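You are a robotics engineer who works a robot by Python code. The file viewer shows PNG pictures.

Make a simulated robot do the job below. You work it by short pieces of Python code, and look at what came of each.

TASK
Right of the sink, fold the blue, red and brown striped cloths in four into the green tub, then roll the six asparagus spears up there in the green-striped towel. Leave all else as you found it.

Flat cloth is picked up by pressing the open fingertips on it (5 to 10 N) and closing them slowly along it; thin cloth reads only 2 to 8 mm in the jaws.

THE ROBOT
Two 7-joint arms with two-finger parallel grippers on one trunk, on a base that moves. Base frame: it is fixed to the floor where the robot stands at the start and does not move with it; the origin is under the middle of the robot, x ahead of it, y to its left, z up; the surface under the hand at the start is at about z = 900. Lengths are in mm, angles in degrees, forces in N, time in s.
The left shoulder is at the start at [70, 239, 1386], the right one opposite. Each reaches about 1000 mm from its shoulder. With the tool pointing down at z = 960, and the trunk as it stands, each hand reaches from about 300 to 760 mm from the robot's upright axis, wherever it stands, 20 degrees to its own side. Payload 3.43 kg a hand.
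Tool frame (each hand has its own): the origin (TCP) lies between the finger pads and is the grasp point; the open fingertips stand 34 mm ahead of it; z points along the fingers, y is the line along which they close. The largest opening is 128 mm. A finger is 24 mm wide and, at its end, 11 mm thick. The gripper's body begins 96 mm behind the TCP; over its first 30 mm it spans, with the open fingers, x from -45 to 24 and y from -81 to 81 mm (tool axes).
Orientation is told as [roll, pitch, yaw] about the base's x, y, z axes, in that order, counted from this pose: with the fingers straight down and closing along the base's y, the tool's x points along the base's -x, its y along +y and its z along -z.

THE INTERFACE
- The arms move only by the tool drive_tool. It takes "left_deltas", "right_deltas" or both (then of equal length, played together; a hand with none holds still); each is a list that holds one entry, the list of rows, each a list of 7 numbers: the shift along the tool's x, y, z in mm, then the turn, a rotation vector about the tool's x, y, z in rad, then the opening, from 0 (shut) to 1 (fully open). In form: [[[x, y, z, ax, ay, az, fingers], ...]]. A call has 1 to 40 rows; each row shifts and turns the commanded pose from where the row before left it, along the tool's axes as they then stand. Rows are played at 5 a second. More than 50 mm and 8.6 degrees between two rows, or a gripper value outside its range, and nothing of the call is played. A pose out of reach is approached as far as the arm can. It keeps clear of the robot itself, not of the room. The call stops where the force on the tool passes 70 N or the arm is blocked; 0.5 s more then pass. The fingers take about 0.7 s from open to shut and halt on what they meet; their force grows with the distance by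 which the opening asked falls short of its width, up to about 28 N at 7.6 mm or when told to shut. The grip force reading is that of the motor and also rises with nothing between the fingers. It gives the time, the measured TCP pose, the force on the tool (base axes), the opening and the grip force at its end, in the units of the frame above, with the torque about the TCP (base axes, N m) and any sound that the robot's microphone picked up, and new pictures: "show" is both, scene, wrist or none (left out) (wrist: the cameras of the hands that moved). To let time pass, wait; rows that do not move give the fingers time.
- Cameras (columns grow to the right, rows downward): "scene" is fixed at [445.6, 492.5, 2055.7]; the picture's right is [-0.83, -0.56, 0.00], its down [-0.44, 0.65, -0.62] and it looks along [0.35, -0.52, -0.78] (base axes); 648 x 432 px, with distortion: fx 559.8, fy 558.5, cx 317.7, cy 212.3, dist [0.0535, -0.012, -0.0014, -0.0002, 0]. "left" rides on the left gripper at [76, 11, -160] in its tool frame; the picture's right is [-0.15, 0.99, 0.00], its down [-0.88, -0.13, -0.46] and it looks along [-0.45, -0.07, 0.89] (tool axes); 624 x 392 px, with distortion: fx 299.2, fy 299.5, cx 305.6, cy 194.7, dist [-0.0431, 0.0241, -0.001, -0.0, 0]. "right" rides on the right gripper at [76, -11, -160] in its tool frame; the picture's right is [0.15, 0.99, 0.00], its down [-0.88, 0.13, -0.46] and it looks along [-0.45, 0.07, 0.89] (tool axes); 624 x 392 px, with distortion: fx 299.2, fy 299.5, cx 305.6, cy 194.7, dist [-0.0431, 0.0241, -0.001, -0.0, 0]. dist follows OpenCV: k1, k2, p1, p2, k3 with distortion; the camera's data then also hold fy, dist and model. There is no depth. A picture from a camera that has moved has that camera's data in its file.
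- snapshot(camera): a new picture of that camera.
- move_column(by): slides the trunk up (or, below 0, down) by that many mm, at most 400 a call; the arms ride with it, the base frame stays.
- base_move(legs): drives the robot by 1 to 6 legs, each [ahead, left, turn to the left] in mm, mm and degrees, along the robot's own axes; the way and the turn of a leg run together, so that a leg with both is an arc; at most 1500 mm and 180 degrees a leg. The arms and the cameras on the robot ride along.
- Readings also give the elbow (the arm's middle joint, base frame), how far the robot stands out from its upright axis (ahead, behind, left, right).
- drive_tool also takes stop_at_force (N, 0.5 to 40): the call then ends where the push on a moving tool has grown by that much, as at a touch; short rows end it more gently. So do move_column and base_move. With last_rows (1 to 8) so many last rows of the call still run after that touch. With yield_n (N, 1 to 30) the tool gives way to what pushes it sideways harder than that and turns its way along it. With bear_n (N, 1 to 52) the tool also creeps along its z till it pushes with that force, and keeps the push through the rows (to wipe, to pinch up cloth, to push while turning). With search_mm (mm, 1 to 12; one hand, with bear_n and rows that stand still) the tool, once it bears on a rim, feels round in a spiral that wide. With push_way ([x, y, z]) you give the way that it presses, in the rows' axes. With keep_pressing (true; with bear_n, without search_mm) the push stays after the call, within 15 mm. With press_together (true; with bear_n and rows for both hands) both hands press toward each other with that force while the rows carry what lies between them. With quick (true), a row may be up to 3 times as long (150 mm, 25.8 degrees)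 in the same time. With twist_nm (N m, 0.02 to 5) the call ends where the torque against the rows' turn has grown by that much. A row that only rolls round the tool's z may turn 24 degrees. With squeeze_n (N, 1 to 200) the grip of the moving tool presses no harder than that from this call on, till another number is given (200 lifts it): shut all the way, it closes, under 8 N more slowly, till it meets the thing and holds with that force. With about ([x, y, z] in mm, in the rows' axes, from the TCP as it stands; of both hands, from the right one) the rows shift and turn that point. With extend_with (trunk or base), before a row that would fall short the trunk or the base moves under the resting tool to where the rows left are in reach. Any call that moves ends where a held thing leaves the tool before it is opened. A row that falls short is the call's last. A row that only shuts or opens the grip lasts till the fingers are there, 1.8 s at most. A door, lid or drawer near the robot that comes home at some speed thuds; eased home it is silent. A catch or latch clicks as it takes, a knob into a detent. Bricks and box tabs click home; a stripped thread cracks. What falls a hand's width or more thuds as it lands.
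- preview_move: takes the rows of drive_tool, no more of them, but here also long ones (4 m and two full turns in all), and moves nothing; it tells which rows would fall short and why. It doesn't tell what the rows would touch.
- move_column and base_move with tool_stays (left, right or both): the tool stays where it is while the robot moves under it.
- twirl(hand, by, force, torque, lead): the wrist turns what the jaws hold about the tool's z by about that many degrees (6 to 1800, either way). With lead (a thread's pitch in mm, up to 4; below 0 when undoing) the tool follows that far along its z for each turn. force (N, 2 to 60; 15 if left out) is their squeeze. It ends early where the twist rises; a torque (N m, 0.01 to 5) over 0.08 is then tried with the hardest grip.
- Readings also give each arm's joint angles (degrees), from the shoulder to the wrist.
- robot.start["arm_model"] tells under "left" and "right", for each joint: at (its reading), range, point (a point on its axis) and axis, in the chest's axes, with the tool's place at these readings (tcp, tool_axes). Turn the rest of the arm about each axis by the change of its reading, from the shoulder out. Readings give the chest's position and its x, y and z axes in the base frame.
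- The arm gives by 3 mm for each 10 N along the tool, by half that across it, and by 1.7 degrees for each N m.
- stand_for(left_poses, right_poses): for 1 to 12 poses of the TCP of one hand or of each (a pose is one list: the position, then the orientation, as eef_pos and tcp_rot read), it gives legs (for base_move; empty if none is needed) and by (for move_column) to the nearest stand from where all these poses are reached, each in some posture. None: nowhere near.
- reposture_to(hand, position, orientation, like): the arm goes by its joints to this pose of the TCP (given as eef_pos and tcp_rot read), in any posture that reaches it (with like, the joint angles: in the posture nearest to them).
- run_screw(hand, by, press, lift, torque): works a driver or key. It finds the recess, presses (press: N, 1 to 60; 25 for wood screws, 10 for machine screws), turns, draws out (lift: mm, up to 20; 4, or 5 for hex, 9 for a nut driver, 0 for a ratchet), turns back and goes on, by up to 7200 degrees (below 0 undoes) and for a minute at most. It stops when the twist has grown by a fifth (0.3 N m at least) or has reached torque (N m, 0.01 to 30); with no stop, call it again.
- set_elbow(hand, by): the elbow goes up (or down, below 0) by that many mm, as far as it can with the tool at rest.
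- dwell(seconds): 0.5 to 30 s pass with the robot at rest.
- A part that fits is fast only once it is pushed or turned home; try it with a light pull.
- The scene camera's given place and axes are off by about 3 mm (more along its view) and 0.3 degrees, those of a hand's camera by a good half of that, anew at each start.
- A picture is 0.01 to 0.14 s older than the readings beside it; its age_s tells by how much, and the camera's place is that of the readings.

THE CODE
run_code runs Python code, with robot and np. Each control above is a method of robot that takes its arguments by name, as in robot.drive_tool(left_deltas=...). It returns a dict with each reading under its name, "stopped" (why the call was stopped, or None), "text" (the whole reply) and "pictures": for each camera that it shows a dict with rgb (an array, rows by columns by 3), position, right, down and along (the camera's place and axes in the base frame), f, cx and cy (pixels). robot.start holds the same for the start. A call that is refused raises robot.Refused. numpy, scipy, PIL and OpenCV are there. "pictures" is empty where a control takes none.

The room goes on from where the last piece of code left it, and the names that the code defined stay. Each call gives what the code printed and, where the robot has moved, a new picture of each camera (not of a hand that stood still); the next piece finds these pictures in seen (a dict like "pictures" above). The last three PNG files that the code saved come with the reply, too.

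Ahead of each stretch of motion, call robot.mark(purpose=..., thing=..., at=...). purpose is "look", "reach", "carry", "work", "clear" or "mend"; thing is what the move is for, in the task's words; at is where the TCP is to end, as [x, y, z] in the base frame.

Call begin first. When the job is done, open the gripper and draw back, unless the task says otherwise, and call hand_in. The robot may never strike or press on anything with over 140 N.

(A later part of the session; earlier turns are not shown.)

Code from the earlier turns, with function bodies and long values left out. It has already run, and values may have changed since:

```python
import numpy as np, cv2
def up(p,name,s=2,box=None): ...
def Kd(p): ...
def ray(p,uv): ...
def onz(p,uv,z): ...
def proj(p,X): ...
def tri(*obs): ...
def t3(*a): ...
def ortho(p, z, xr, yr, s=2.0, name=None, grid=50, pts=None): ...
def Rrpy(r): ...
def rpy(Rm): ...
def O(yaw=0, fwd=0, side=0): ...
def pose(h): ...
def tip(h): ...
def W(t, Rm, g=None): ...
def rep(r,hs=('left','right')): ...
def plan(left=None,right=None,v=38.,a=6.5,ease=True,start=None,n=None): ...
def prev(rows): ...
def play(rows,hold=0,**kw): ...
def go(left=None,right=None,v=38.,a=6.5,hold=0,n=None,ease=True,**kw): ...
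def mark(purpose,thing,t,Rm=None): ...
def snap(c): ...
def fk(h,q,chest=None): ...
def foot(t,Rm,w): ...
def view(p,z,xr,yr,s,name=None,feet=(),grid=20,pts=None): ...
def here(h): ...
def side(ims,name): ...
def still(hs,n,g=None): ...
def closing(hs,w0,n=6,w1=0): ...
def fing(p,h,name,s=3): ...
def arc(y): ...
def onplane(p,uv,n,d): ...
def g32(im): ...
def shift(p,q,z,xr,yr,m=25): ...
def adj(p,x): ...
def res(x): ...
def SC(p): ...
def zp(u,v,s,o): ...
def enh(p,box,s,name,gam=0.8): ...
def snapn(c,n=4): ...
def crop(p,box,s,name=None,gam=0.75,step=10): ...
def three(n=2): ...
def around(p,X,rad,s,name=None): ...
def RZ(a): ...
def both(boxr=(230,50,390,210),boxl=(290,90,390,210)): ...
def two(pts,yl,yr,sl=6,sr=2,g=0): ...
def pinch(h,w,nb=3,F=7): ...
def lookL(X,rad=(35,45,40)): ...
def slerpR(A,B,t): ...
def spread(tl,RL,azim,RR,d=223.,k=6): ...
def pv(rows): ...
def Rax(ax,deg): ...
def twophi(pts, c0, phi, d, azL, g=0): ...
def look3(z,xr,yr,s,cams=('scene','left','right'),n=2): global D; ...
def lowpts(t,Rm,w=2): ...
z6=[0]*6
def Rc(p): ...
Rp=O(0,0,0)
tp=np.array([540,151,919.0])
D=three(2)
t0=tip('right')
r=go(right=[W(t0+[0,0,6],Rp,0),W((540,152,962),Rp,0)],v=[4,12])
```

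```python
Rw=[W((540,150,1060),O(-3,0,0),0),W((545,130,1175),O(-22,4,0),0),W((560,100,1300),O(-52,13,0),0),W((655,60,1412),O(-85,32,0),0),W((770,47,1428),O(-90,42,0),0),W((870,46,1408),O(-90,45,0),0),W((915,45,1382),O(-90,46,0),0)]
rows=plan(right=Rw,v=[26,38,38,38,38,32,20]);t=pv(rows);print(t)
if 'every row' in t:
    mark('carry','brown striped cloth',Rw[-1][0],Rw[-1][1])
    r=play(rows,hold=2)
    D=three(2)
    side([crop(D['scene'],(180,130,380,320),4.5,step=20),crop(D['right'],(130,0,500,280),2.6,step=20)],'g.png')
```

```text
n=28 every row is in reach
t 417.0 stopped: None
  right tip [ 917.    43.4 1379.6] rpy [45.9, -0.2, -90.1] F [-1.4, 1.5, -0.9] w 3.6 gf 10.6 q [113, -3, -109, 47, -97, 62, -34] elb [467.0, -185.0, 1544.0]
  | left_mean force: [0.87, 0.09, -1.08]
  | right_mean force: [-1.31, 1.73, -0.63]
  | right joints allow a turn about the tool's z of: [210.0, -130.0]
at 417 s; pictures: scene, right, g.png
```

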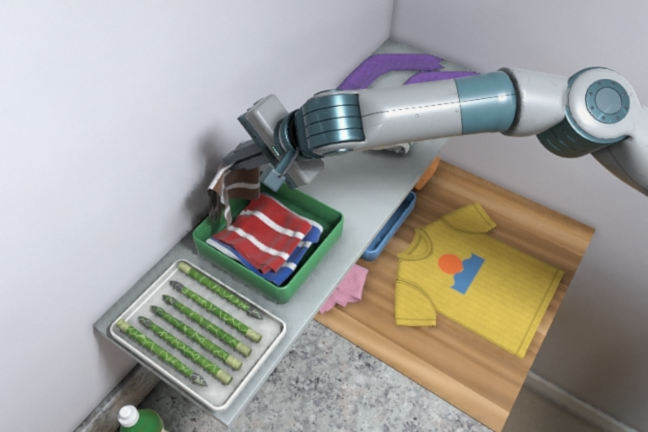

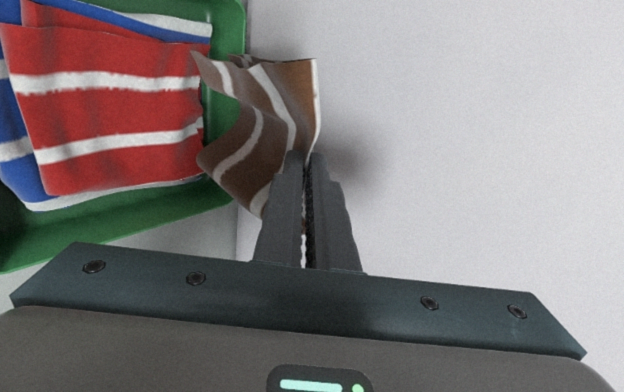

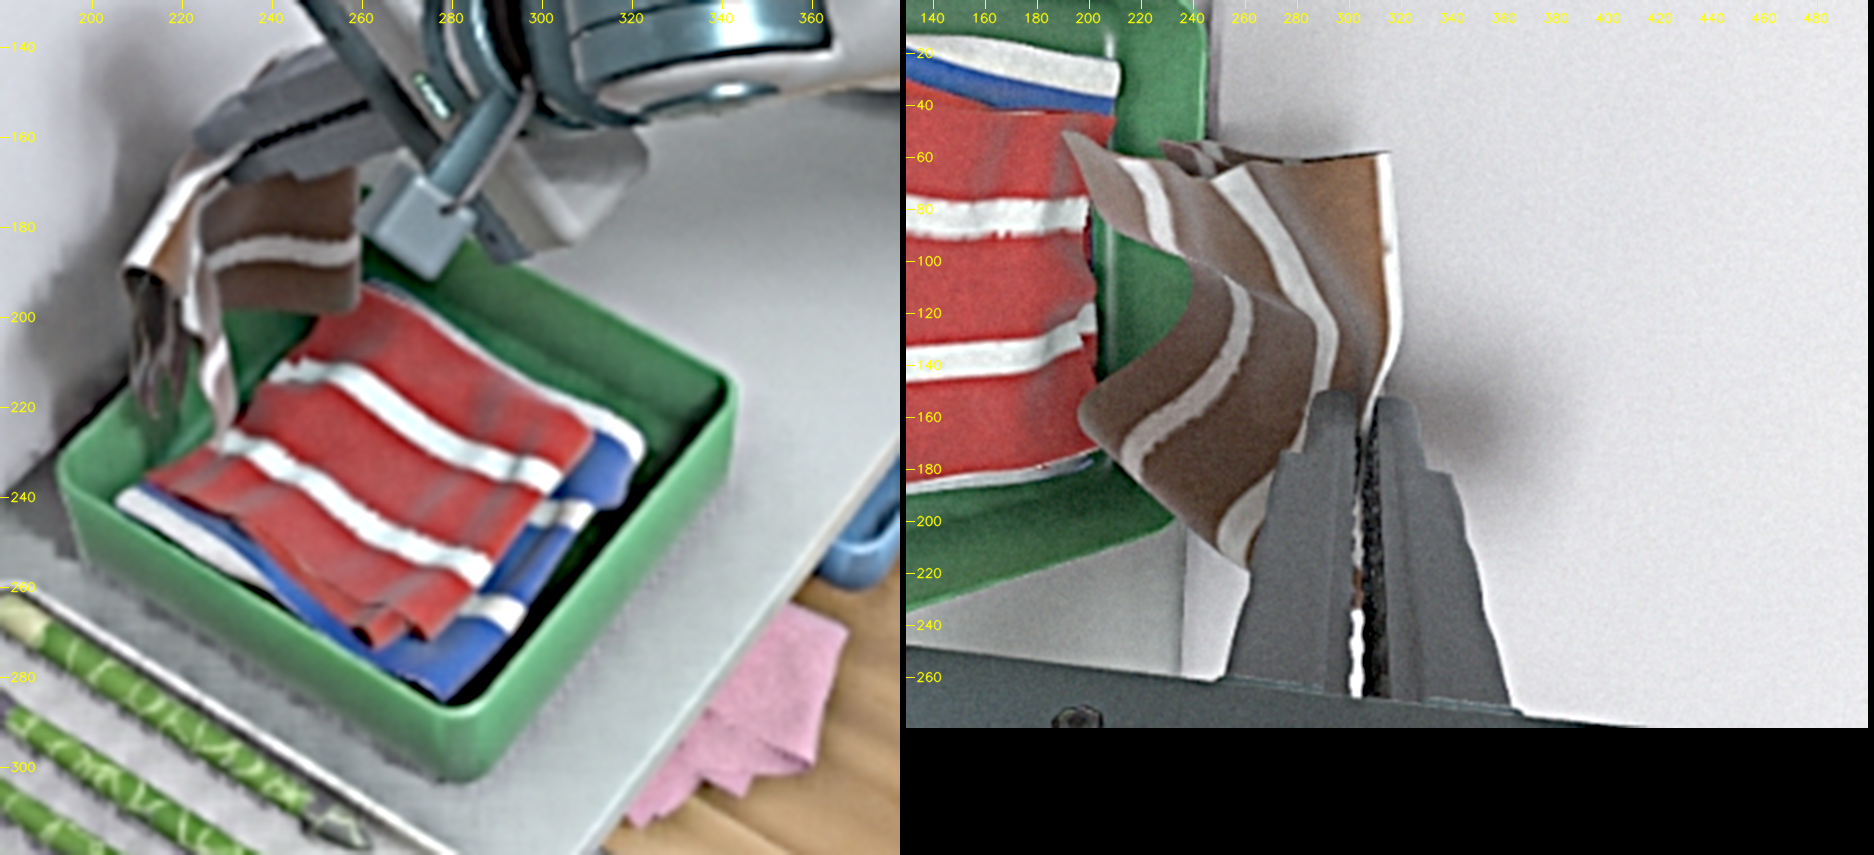

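```python
for a_,b_ in(((190,50),(228,229)),((196,160),(258,198)),((228,54),(215,222))):
    print(tri((D['right'],a_),(D['scene'],b_)))
for a_,b_ in(((209,44),(212,237)),((202,174),(256,192)),((0.5,23),(274,271)),((47,193),(311,225)),((15,85),(288,257))):
    print('red',tri((D['right'],a_),(D['scene'],b_)))
```

```text
(array([ 885.9,  101.2, 1280.8]), [1.4, 1.4])
(array([ 896.2,    8. , 1265.9]), [0.8, 0.8])
(array([ 918.1,  100.4, 1277.5]), [0.3, 0.3])
red (array([ 931.7,  103.4, 1224.9]), [0.1, 0.1])
red (array([ 925.1,  -24.4, 1230.8]), [4.7, 4.7])
red (array([ 790.4,  102. , 1235.2]), [0.6, 0.6])
red (array([ 786.8,   -2.8, 1255. ]), [0.1, 0.1])
red (array([ 787.4,   67. , 1237.6]), [0.4, 0.4])
at 417 s; pictures: none, as the robot has not moved
```

```python
Rw=[W((926,46,1362),O(-90,46,0),0),W((920,46,1345),O(-90,46,0),0),W((896,46,1332),O(-90,46,0),0),W((866,46,1310),O(-90,45,0),0),W((838,46,1285),O(-90,43,0),0),W((819,46,1268),O(-90,42,0),0),W((811,46,1262),O(-90,42,0),0)]
rows=plan(right=Rw,v=[14,14,18,20,20,18,12]);t=pv(rows);print(t)
if 'every row' in t:
    mark('carry','brown striped cloth',Rw[-1][0],Rw[-1][1])
    r=play(rows,hold=1)
    D=three(2)
    side([crop(D['scene'],(180,130,380,320),4.5,step=20),crop(D['right'],(130,0,500,280),2.6,step=20)],'h.png')
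```

```text
n=12 every row is in reach
t 420.2 stopped: None
  right tip [ 810.2   46.1 1262.7] rpy [42.0, 0.1, -90.1] F [-0.7, 1.6, -0.6] w 3.6 gf 11.1 q [114, 5, -115, 81, -106, 62, -5] elb [469.0, -246.0, 1548.0]
  | right joints allow a turn about the tool's z of: [210.0, -160.0]
at 420 s; pictures: scene, right, h.png
```

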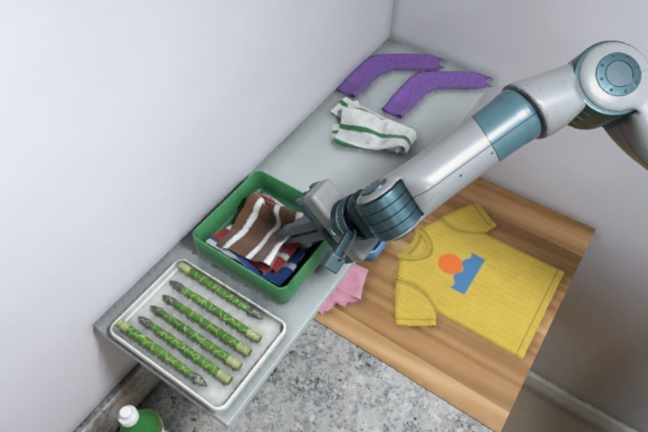

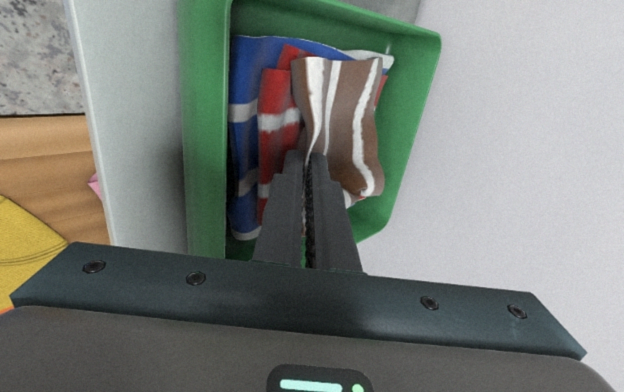

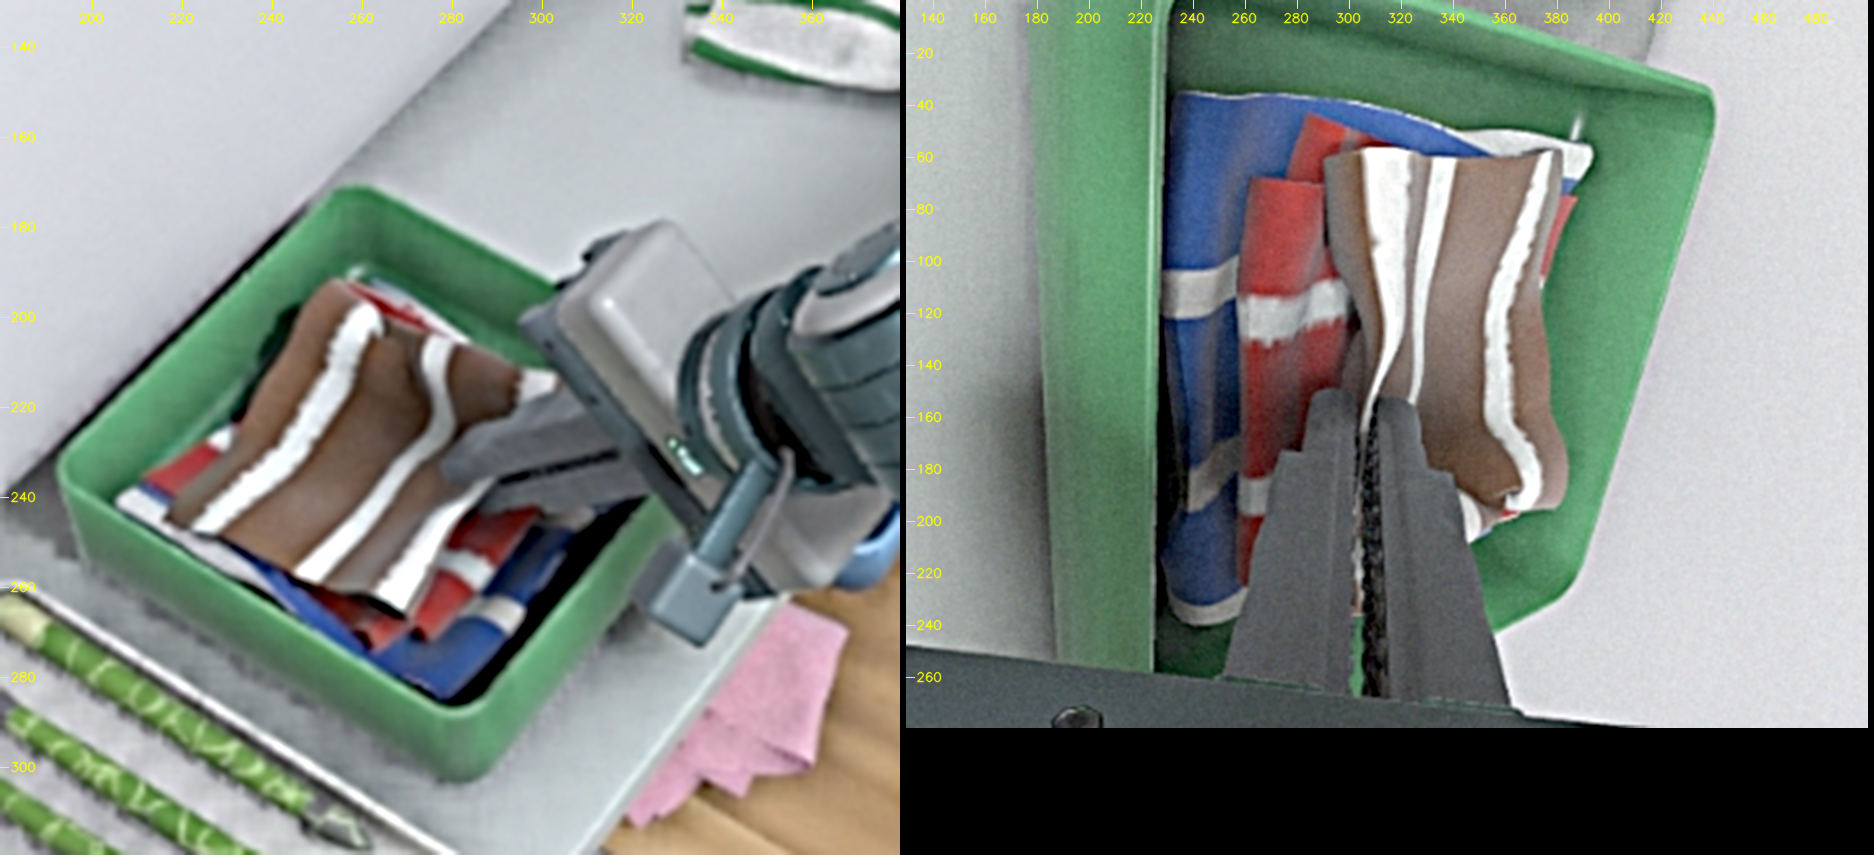

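```python
D=three(4)
for a_,b_ in(((381,195),(256,192)),((363,194),(264,204)),((381,59),(217,245)),((375,59),(225,248)),((337,61),(247,257))):
    print(tri((D['right'],a_),(D['scene'],b_)))
side([crop(D['scene'],(225,175,305,245),11,step=10),crop(D['right'],(320,140,400,220),10,step=10)],'a.png')
```

```text
(array([ 904.7,    3.8, 1273. ]), [0.4, 0.4])
(array([ 876.9,   13.2, 1270.3]), [2.3, 2.3])
(array([ 905.8,  117.4, 1237. ]), [0.2, 0.2])
(array([ 886.2,  117.3, 1244.6]), [0.4, 0.4])
(array([ 841.1,  112. , 1246.7]), [0.4, 0.4])
at 420 s; pictures: a.png
```

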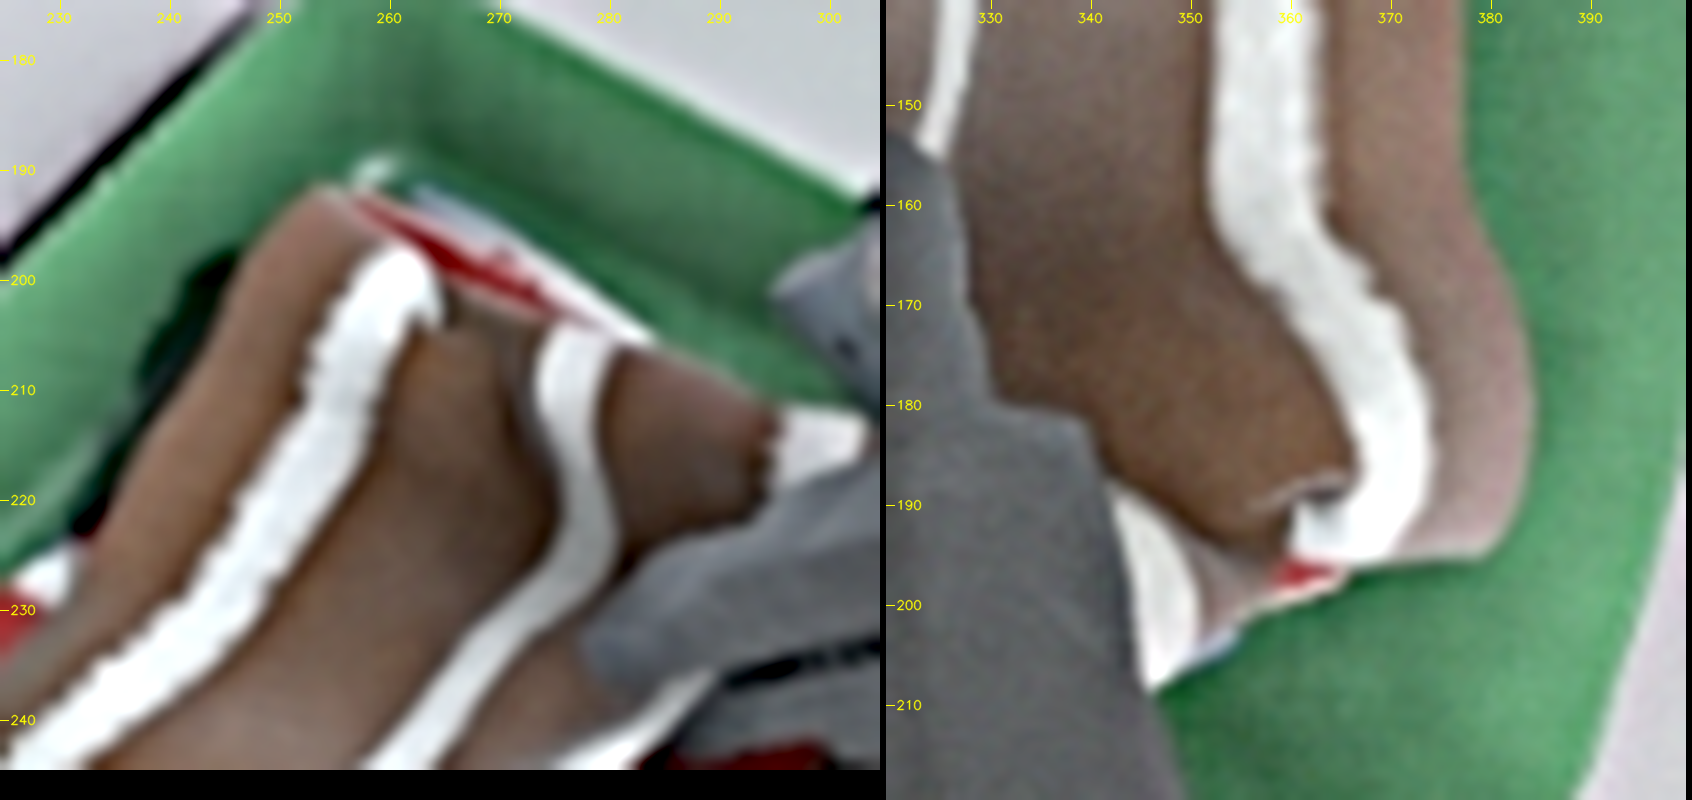

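```python
mark('mend','brown striped cloth',(778,48,1296),O(-90,46,0))
r=go(right=[W((800,47,1285),O(-90,44,0),0),W((776,50,1298),O(-90,46,0),0)],v=[12,12],hold=1)
D=three(3)
side([crop(D['scene'],(195,165,345,305),6.5,step=20),crop(D['right'],(230,30,430,250),4.2,step=20)],'b.png')
```

```text
t 421.8 stopped: None
  right tip [ 775.7   49.7 1298.6] rpy [45.8, 0.0, -89.9] F [-1.0, 1.5, -0.6] w 3.6 gf 10.2 q [119, 6, -115, 90, -109, 64, 2] elb [453.0, -254.0, 1583.0]
  | right joints allow a turn about the tool's z of: [210.0, -180.0]
at 422 s; pictures: scene, right, b.png
```

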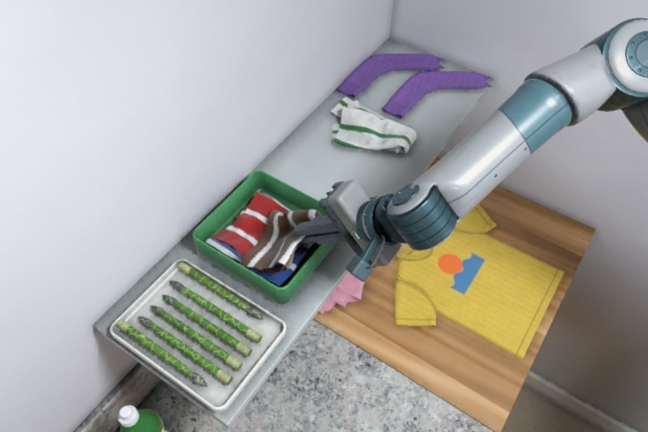

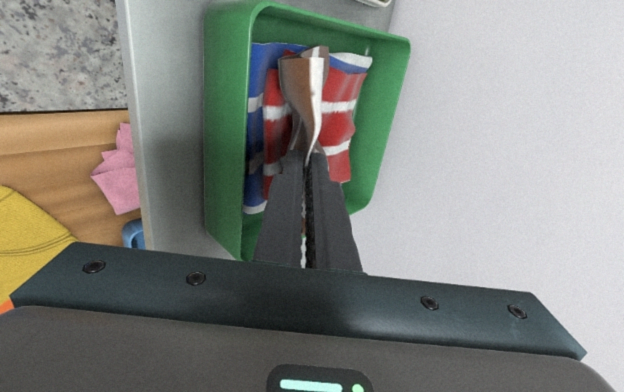

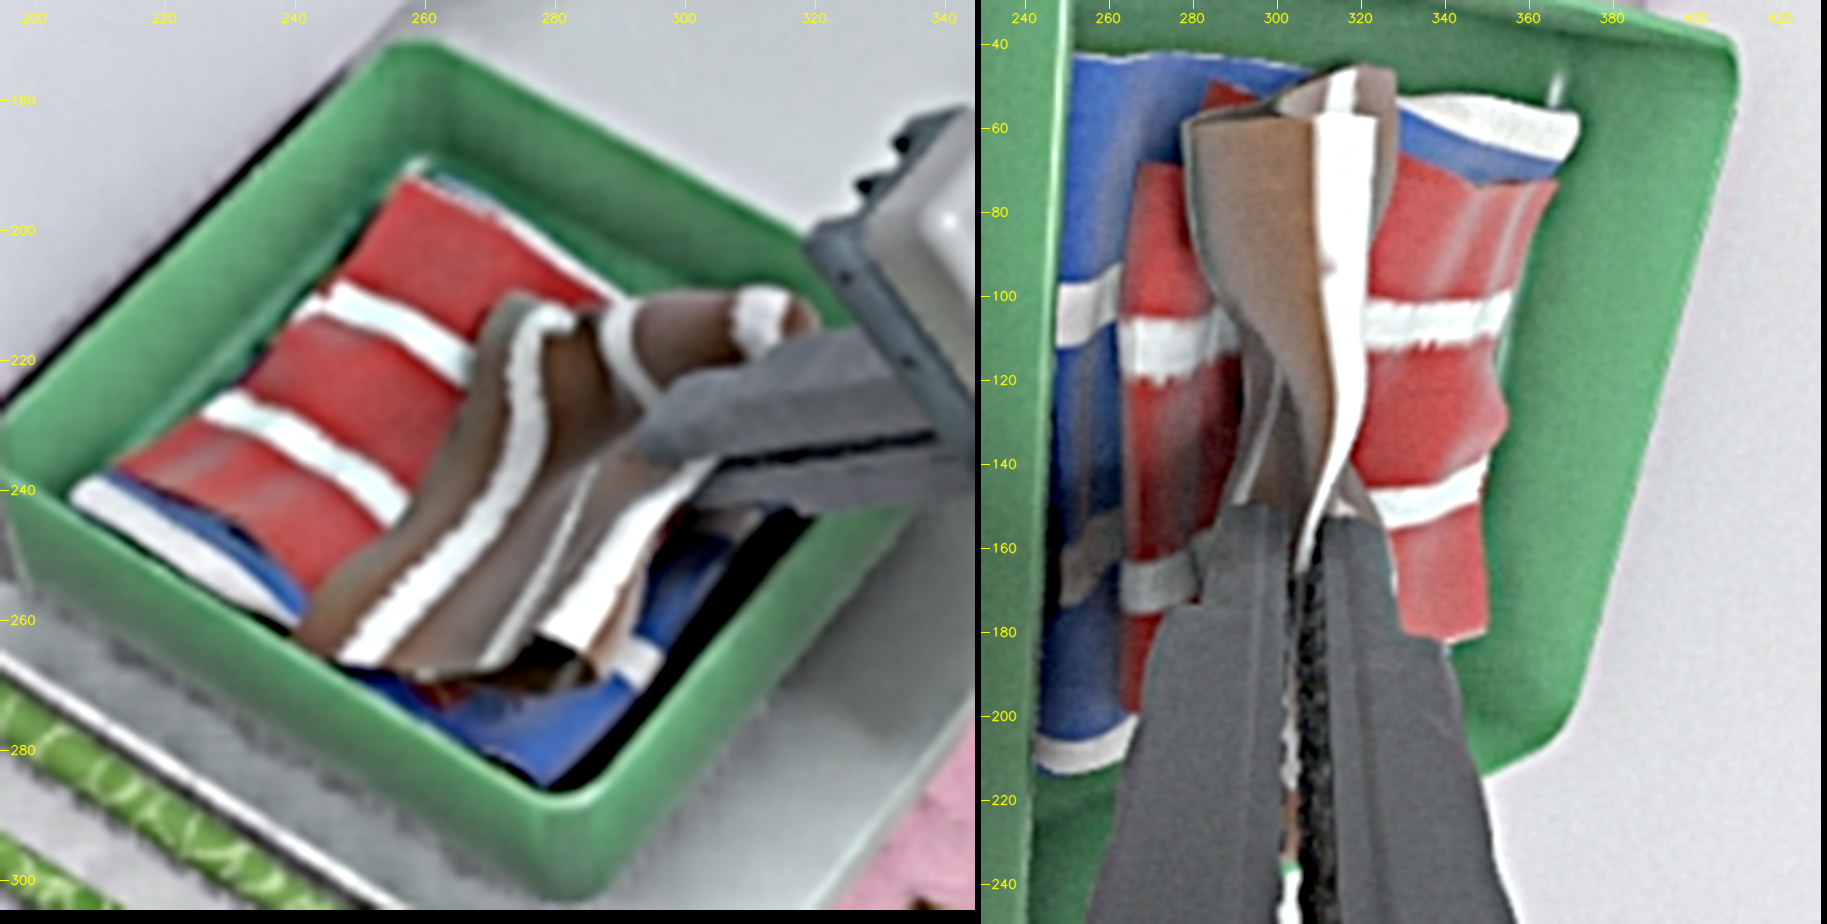

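```python
for fw in(24,28,32,36):
    Rw=[W((800,42,1350),O(-90,38,0),0),W((850,28,1385),RZ(6)@O(-90,fw+2,0),0),W((890,18,1378),RZ(10)@O(-90,fw,0),0)]
    rows=plan(right=Rw,v=22);t=pv(rows);print(fw,t[:150])
    if 'every row' in t: break
if 'every row' in t:
    mark('mend','brown striped cloth',Rw[-1][0],Rw[-1][1])
    r=play(rows,hold=2)
    D=three(3)
    side([crop(D['scene'],(195,135,345,275),6.5,step=20),crop(D['right'],(170,20,370,240),4.2,step=20)],'c.png')
```

```text
24 n=9 right hand would fall short: row 8, 9 (row 8: the arm is stretched; short by 9.0 mm and 1.0 degrees; no clear posture reaches the last pose from h
28 n=9 every row is in reach
t 424.6 stopped: None
  right tip [ 891.6   18.  1378.4] rpy [28.2, 0.3, -80.1] F [-0.7, 1.4, -0.6] w 3.6 gf 11.1 q [110, -8, -101, 23, -80, 77, -69] elb [466.0, -150.0, 1530.0]
  | left_mean force: [1.21, 0.08, -1.43]
  | right_mean force: [-0.74, 0.87, -0.59]
  | right joints allow a turn about the tool's z of: [250.0, -100.0]
at 425 s; pictures: scene, right, c.png
```

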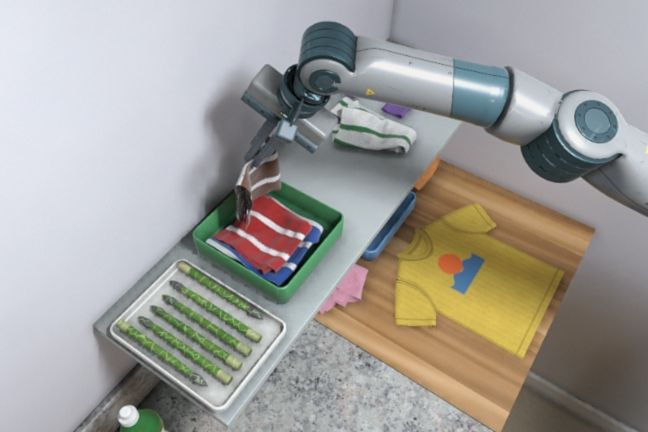

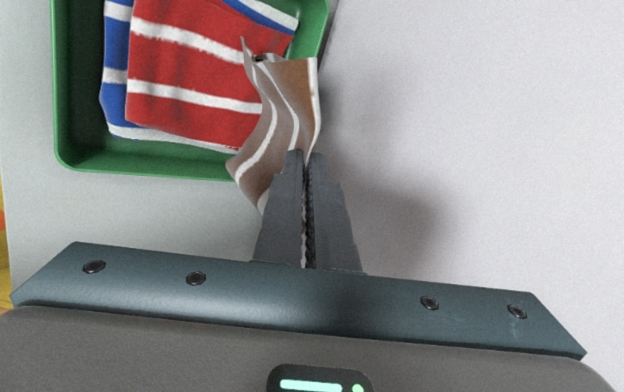

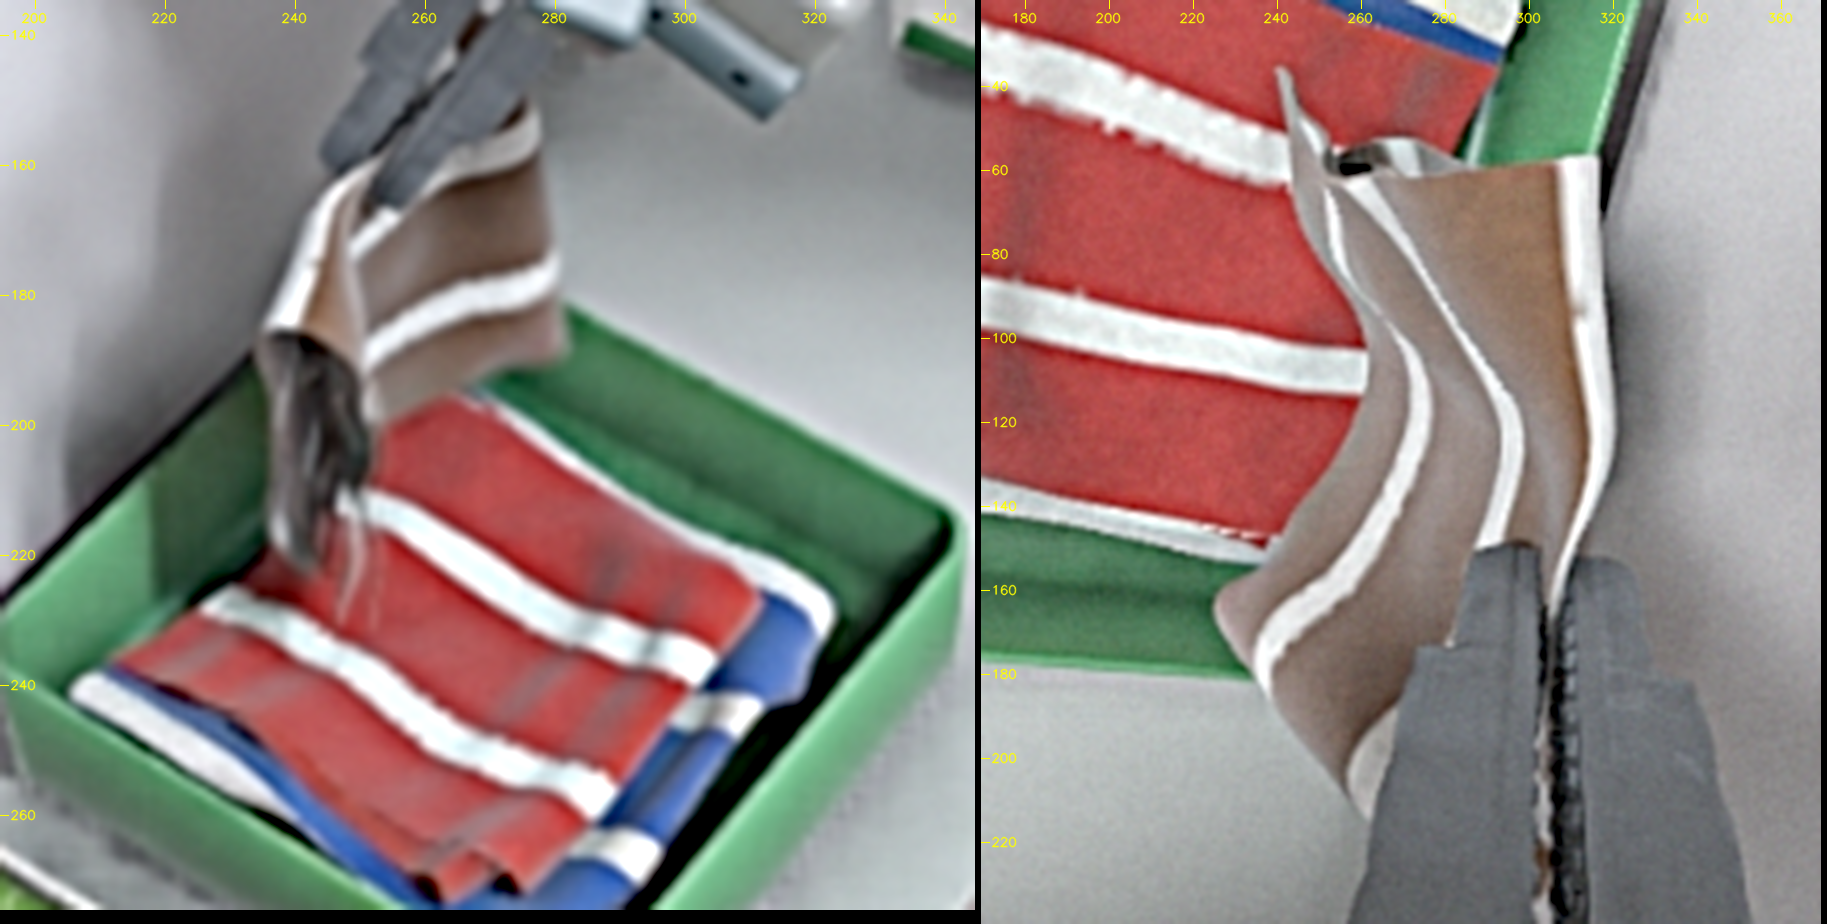

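```python
print(tri((D['right'],(225,159)),(D['scene'],(282,189))),tri((D['right'],(240.5,35)),(D['scene'],(247,230))))
Rw=[W((903,14,1356),RZ(10)@O(-90,31,0),0),W((897,26,1342),RZ(10)@O(-90,32,0),0),W((878,42,1330),RZ(8)@O(-90,35,0),0),W((855,49,1310),RZ(5)@O(-90,39,0),0),W((830,49,1285),RZ(2)@O(-90,42,0),0),W((812,48,1268),O(-90,42,0),0),W((803,48,1262),O(-90,40,0),0)]
rows=plan(right=Rw,v=[12,11,14,18,18,18,12]);t=pv(rows);print(t)
```

```text
(array([ 864. ,  -18.6, 1287.7]), [2.3, 2.3]) (array([ 858.1,   86.1, 1284. ]), [0.4, 0.4])
n=14 every row is in reach
at 425 s; pictures: scene
```

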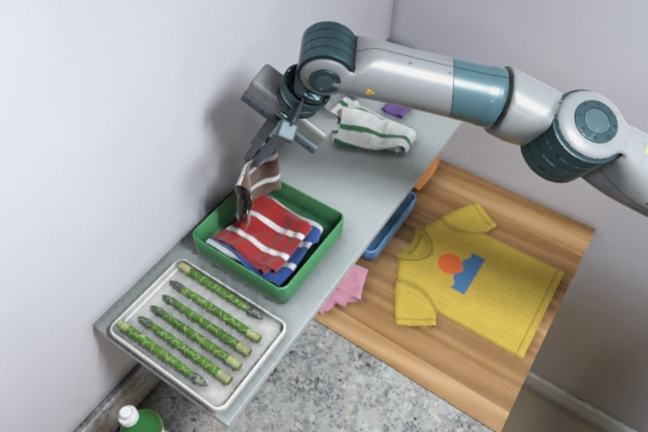

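```python
Rw=[W((908,12,1342),RZ(10)@O(-90,29,0),0),W((901,26,1328),RZ(10)@O(-90,30,0),0),W((880,43,1316),RZ(8)@O(-90,34,0),0),W((853,50,1298),RZ(5)@O(-90,39,0),0),W((828,49,1279),RZ(2)@O(-90,42,0),0),W((812,48,1267),O(-90,42,0),0),W((804,48,1262),O(-90,40,0),0)]
rows=plan(right=Rw,v=[16,11,14,18,18,18,12]);t=pv(rows);print(t)
if 'every row' in t:
    mark('carry','brown striped cloth',Rw[-1][0],Rw[-1][1])
    r=play(rows,hold=1)
    D=three(3)
    side([crop(D['scene'],(195,165,345,305),6.5,step=20),crop(D['right'],(220,30,420,250),4.2,step=20)],'d.png')
```

```text
n=14 every row is in reach
t 428.7 stopped: None
  right tip [ 802.    47.  1261.5] rpy [40.0, -0.2, -90.1] F [-0.6, 1.4, -0.1] w 3.6 gf 10.9 q [115, 4, -116, 81, -103, 62, -7] elb [466.0, -243.0, 1554.0]
  | right joints allow a turn about the tool's z of: [210.0, -160.0]
at 429 s; pictures: scene, right, d.png
```

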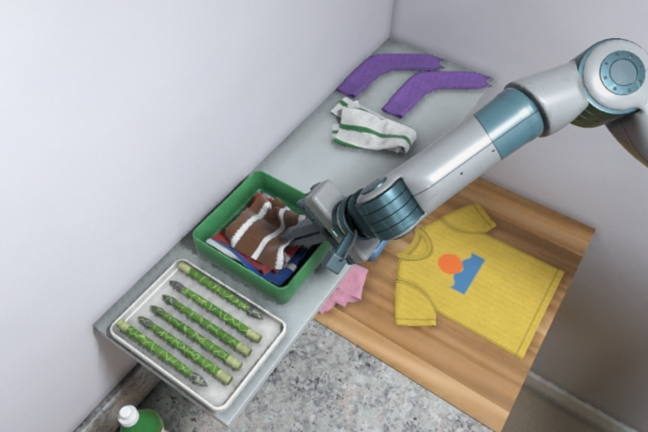

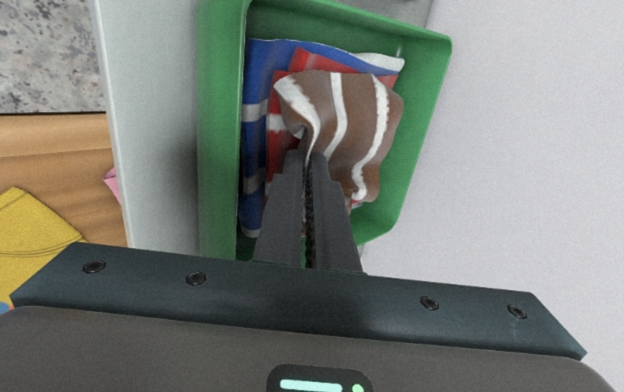

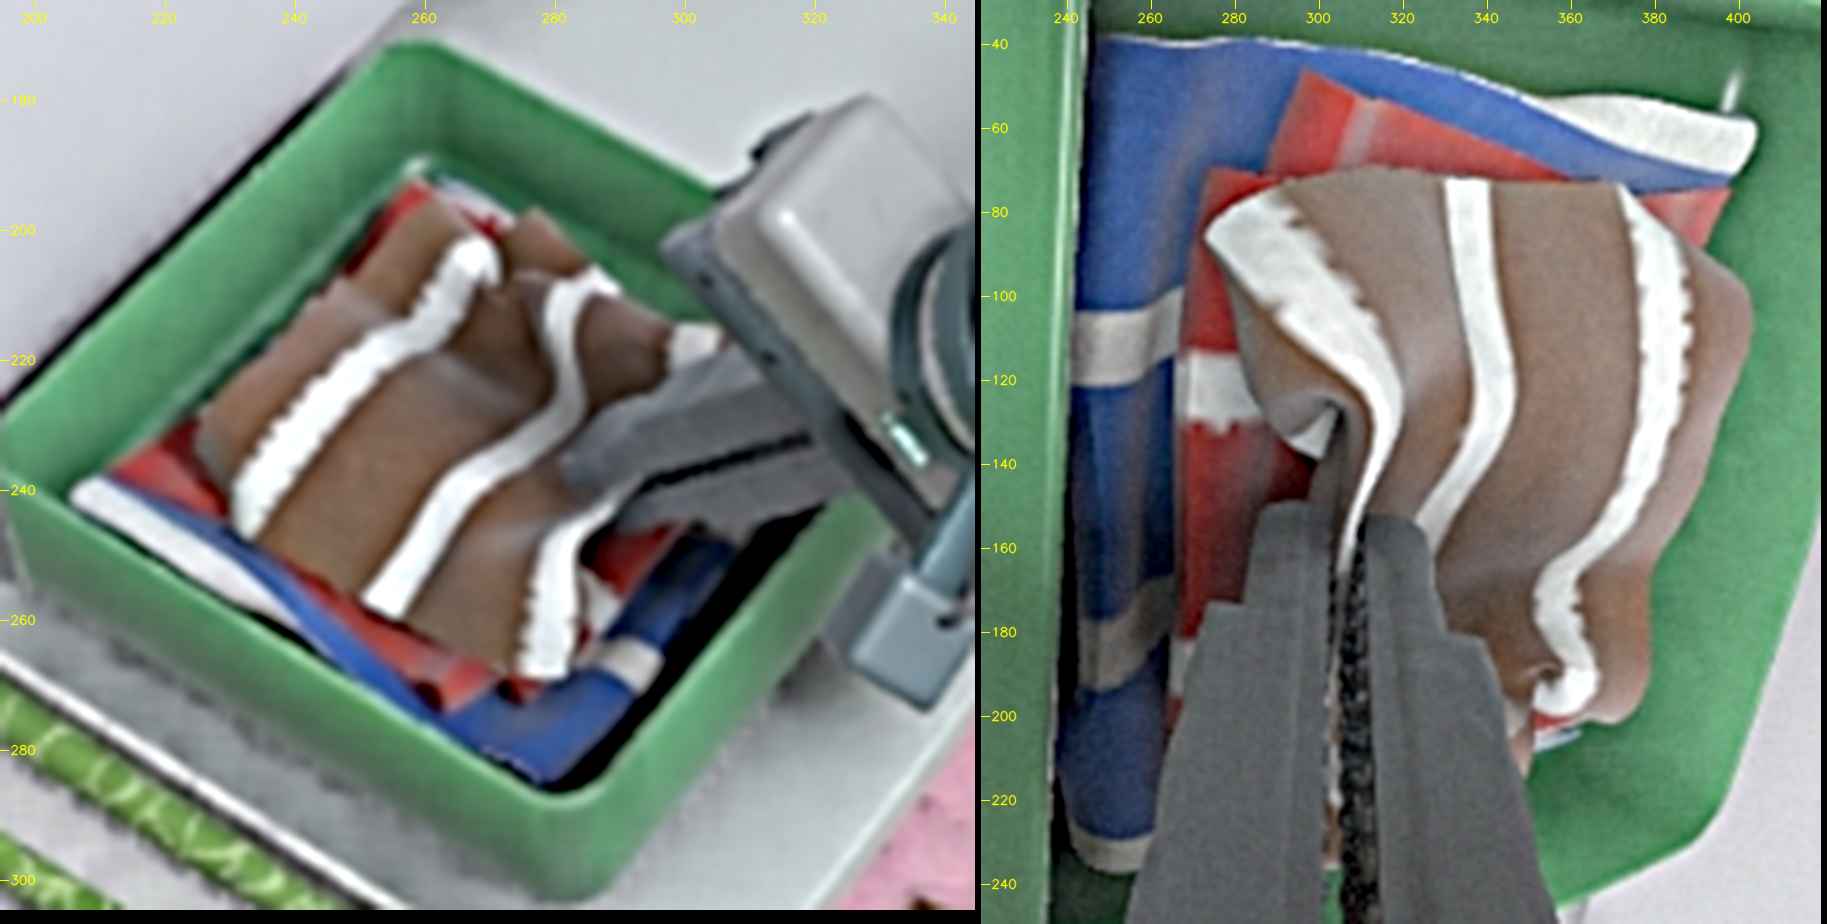

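```python
Rw=[W((805,47,1310),O(-90,32,0),0),W((775,47,1385),O(-90,18,0),0),W((712,47,1385),O(-90,6,0),0),W((700,47,1335),O(-90,0,0),0)]
rows=plan(right=Rw,v=[22,28,28,22]);t=pv(rows);print(t)
Rw2=[W((745,47,1328),O(-90,0,0),0),W((800,47,1314),O(-90,3,0),0),W((838,47,1298),O(-90,10,0),0),W((860,47,1275),O(-90,14,0),0),W((870,47,1260),O(-90,15,0),0)]
print(pv(plan(right=Rw+Rw2,v=30)))
if 'every row' in t:
    mark('mend','brown striped cloth',Rw[-1][0],Rw[-1][1])
    r=play(rows,hold=2)
    D=three(3)
    side([crop(D['scene'],(270,200,390,320),7.5,step=20),crop(D['right'],(220,20,420,240),4.2,step=20)],'e.png')
```

```text
n=12 every row is in reach
n=17 right hand would fall short: row 12, 13 (row 12: the arm is stretched; short by 17.0 mm and 0.0 degrees; no clear posture reaches the last pose from here; it does with the base 100.0 mm ahead and 0.0 to the left; it does with the tool turned by [21.0, -21.0, 5.0] degrees about the base axes)
t 431.5 stopped: None
  right tip [ 700.2   47.4 1335.3] rpy [-0.1, 0.0, -89.7] F [0.0, 0.2, -0.4] w 3.6 gf 10.9 q [114, -1, -101, 51, -64, 96, -39] elb [463.0, -197.0, 1557.0]
  | left_mean force: [0.97, -0.11, -1.04]
  | right_mean force: [-0.05, 0.33, -0.65]
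  | right joints allow a turn about the tool's z of: [230.0, -130.0]
at 433 s; pictures: scene, right, e.png
```

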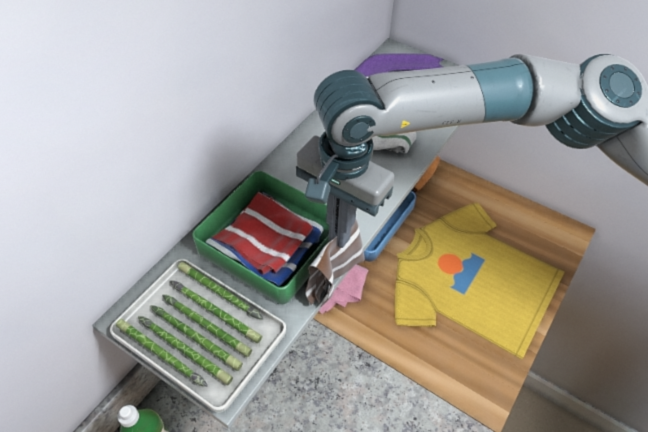

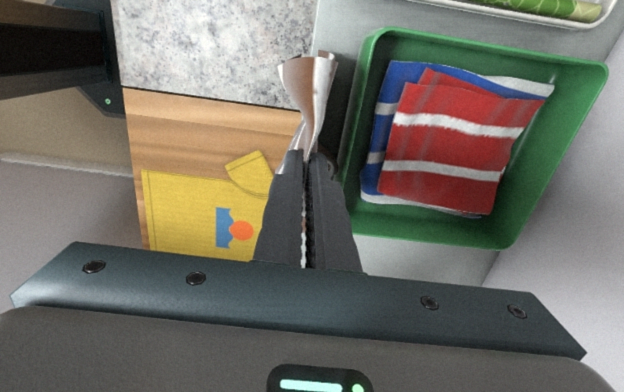

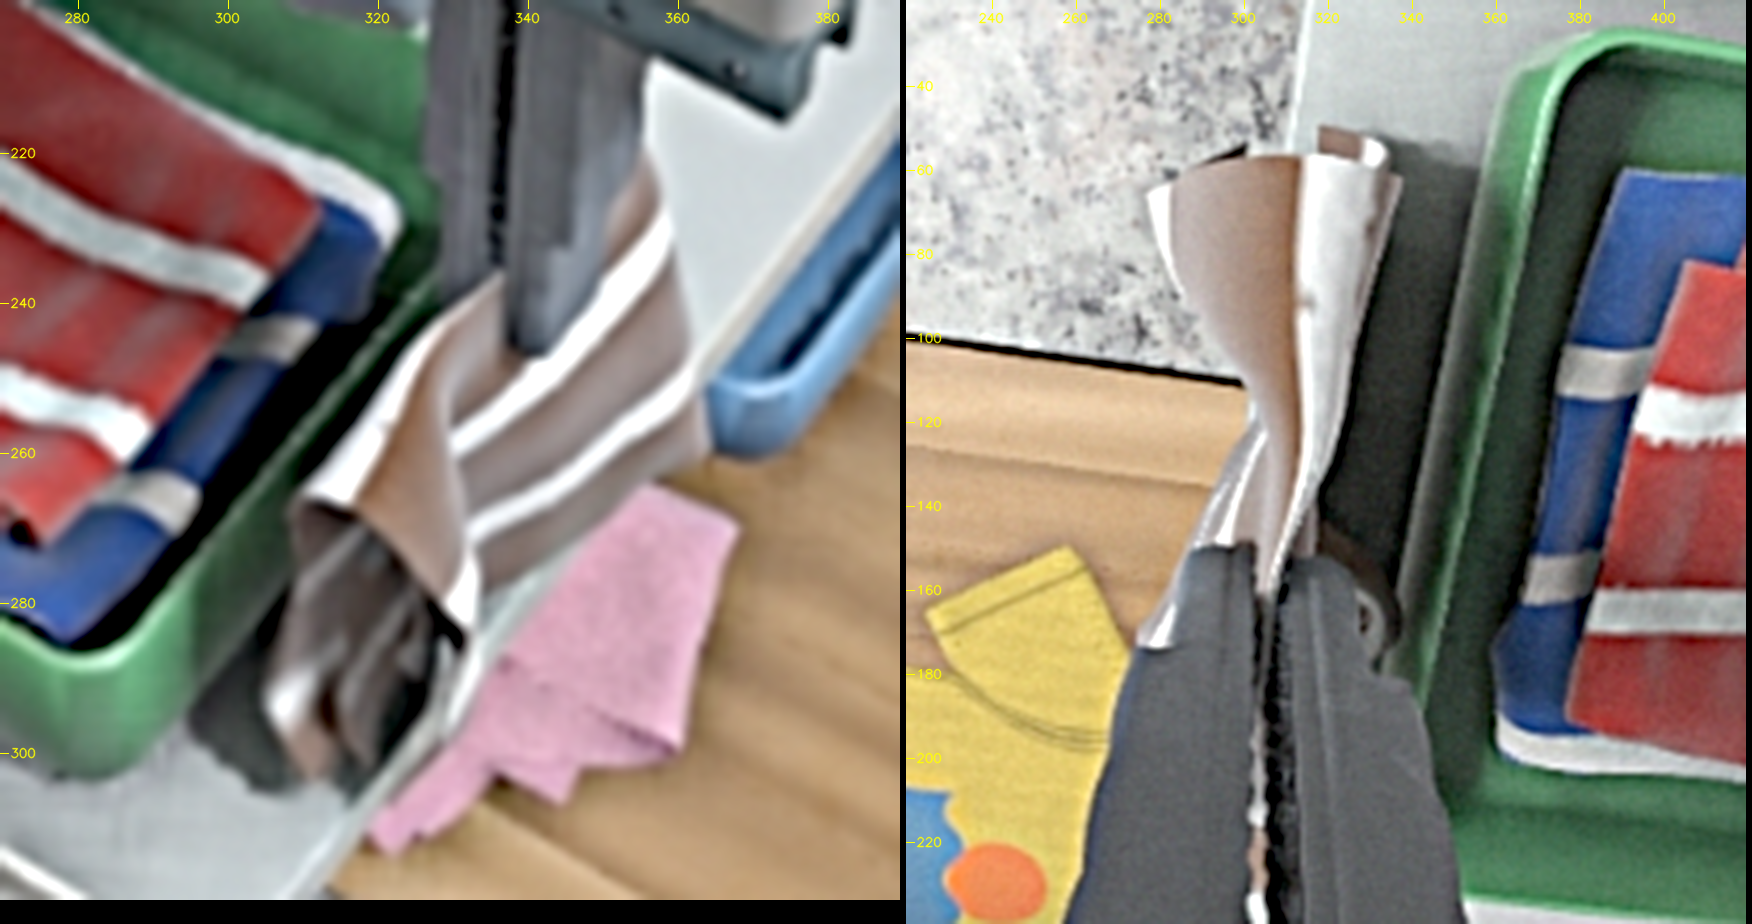

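```python
for df in(0,2,4,6):
    Rw2=[W((745,47,1326),O(-90,1+df/2,0),0),W((800,47,1311),O(-90,8+df,0),0),W((838,47,1296),O(-90,14+df,0),0),W((862,47,1274),O(-90,17+df,0),0),W((874,47,1258),O(-90,18+df,0),0)]
    rows=plan(right=Rw2,v=[18,18,16,14,10]);t=pv(rows);print(df,t[:120])
    if 'every row' in t: break
if 'every row' in t:
    mark('carry','brown striped cloth',Rw2[-1][0],Rw2[-1][1])
    r=play(rows,hold=1)
    D=three(3)
    side([crop(D['scene'],(195,165,345,305),6.5,step=20),crop(D['right'],(150,20,380,240),4.2,step=20)],'f.png')
```

```text
0 n=15 right hand would fall short: row 7, 9, 12, 15 (row 7: the arm is stretched; short by 9.0 mm and 1.0 degrees; no cle
2 n=15 right hand would fall short: row 12, 14 (row 12: the arm is stretched; short by 8.0 mm and 0.0 degrees; the last po
4 n=15 every row is in reach
t 436.0 stopped: None
  right tip [ 876.3   47.3 1258.2] rpy [22.0, 0.0, -90.2] F [-1.3, 1.5, 0.2] w 3.6 gf 11.4 q [103, -13, -107, 21, -79, 76, -56] elb [472.0, -112.0, 1471.0]
  | right joints allow a turn about the tool's z of: [230.0, -110.0]
at 436 s; pictures: scene, right, f.png
```

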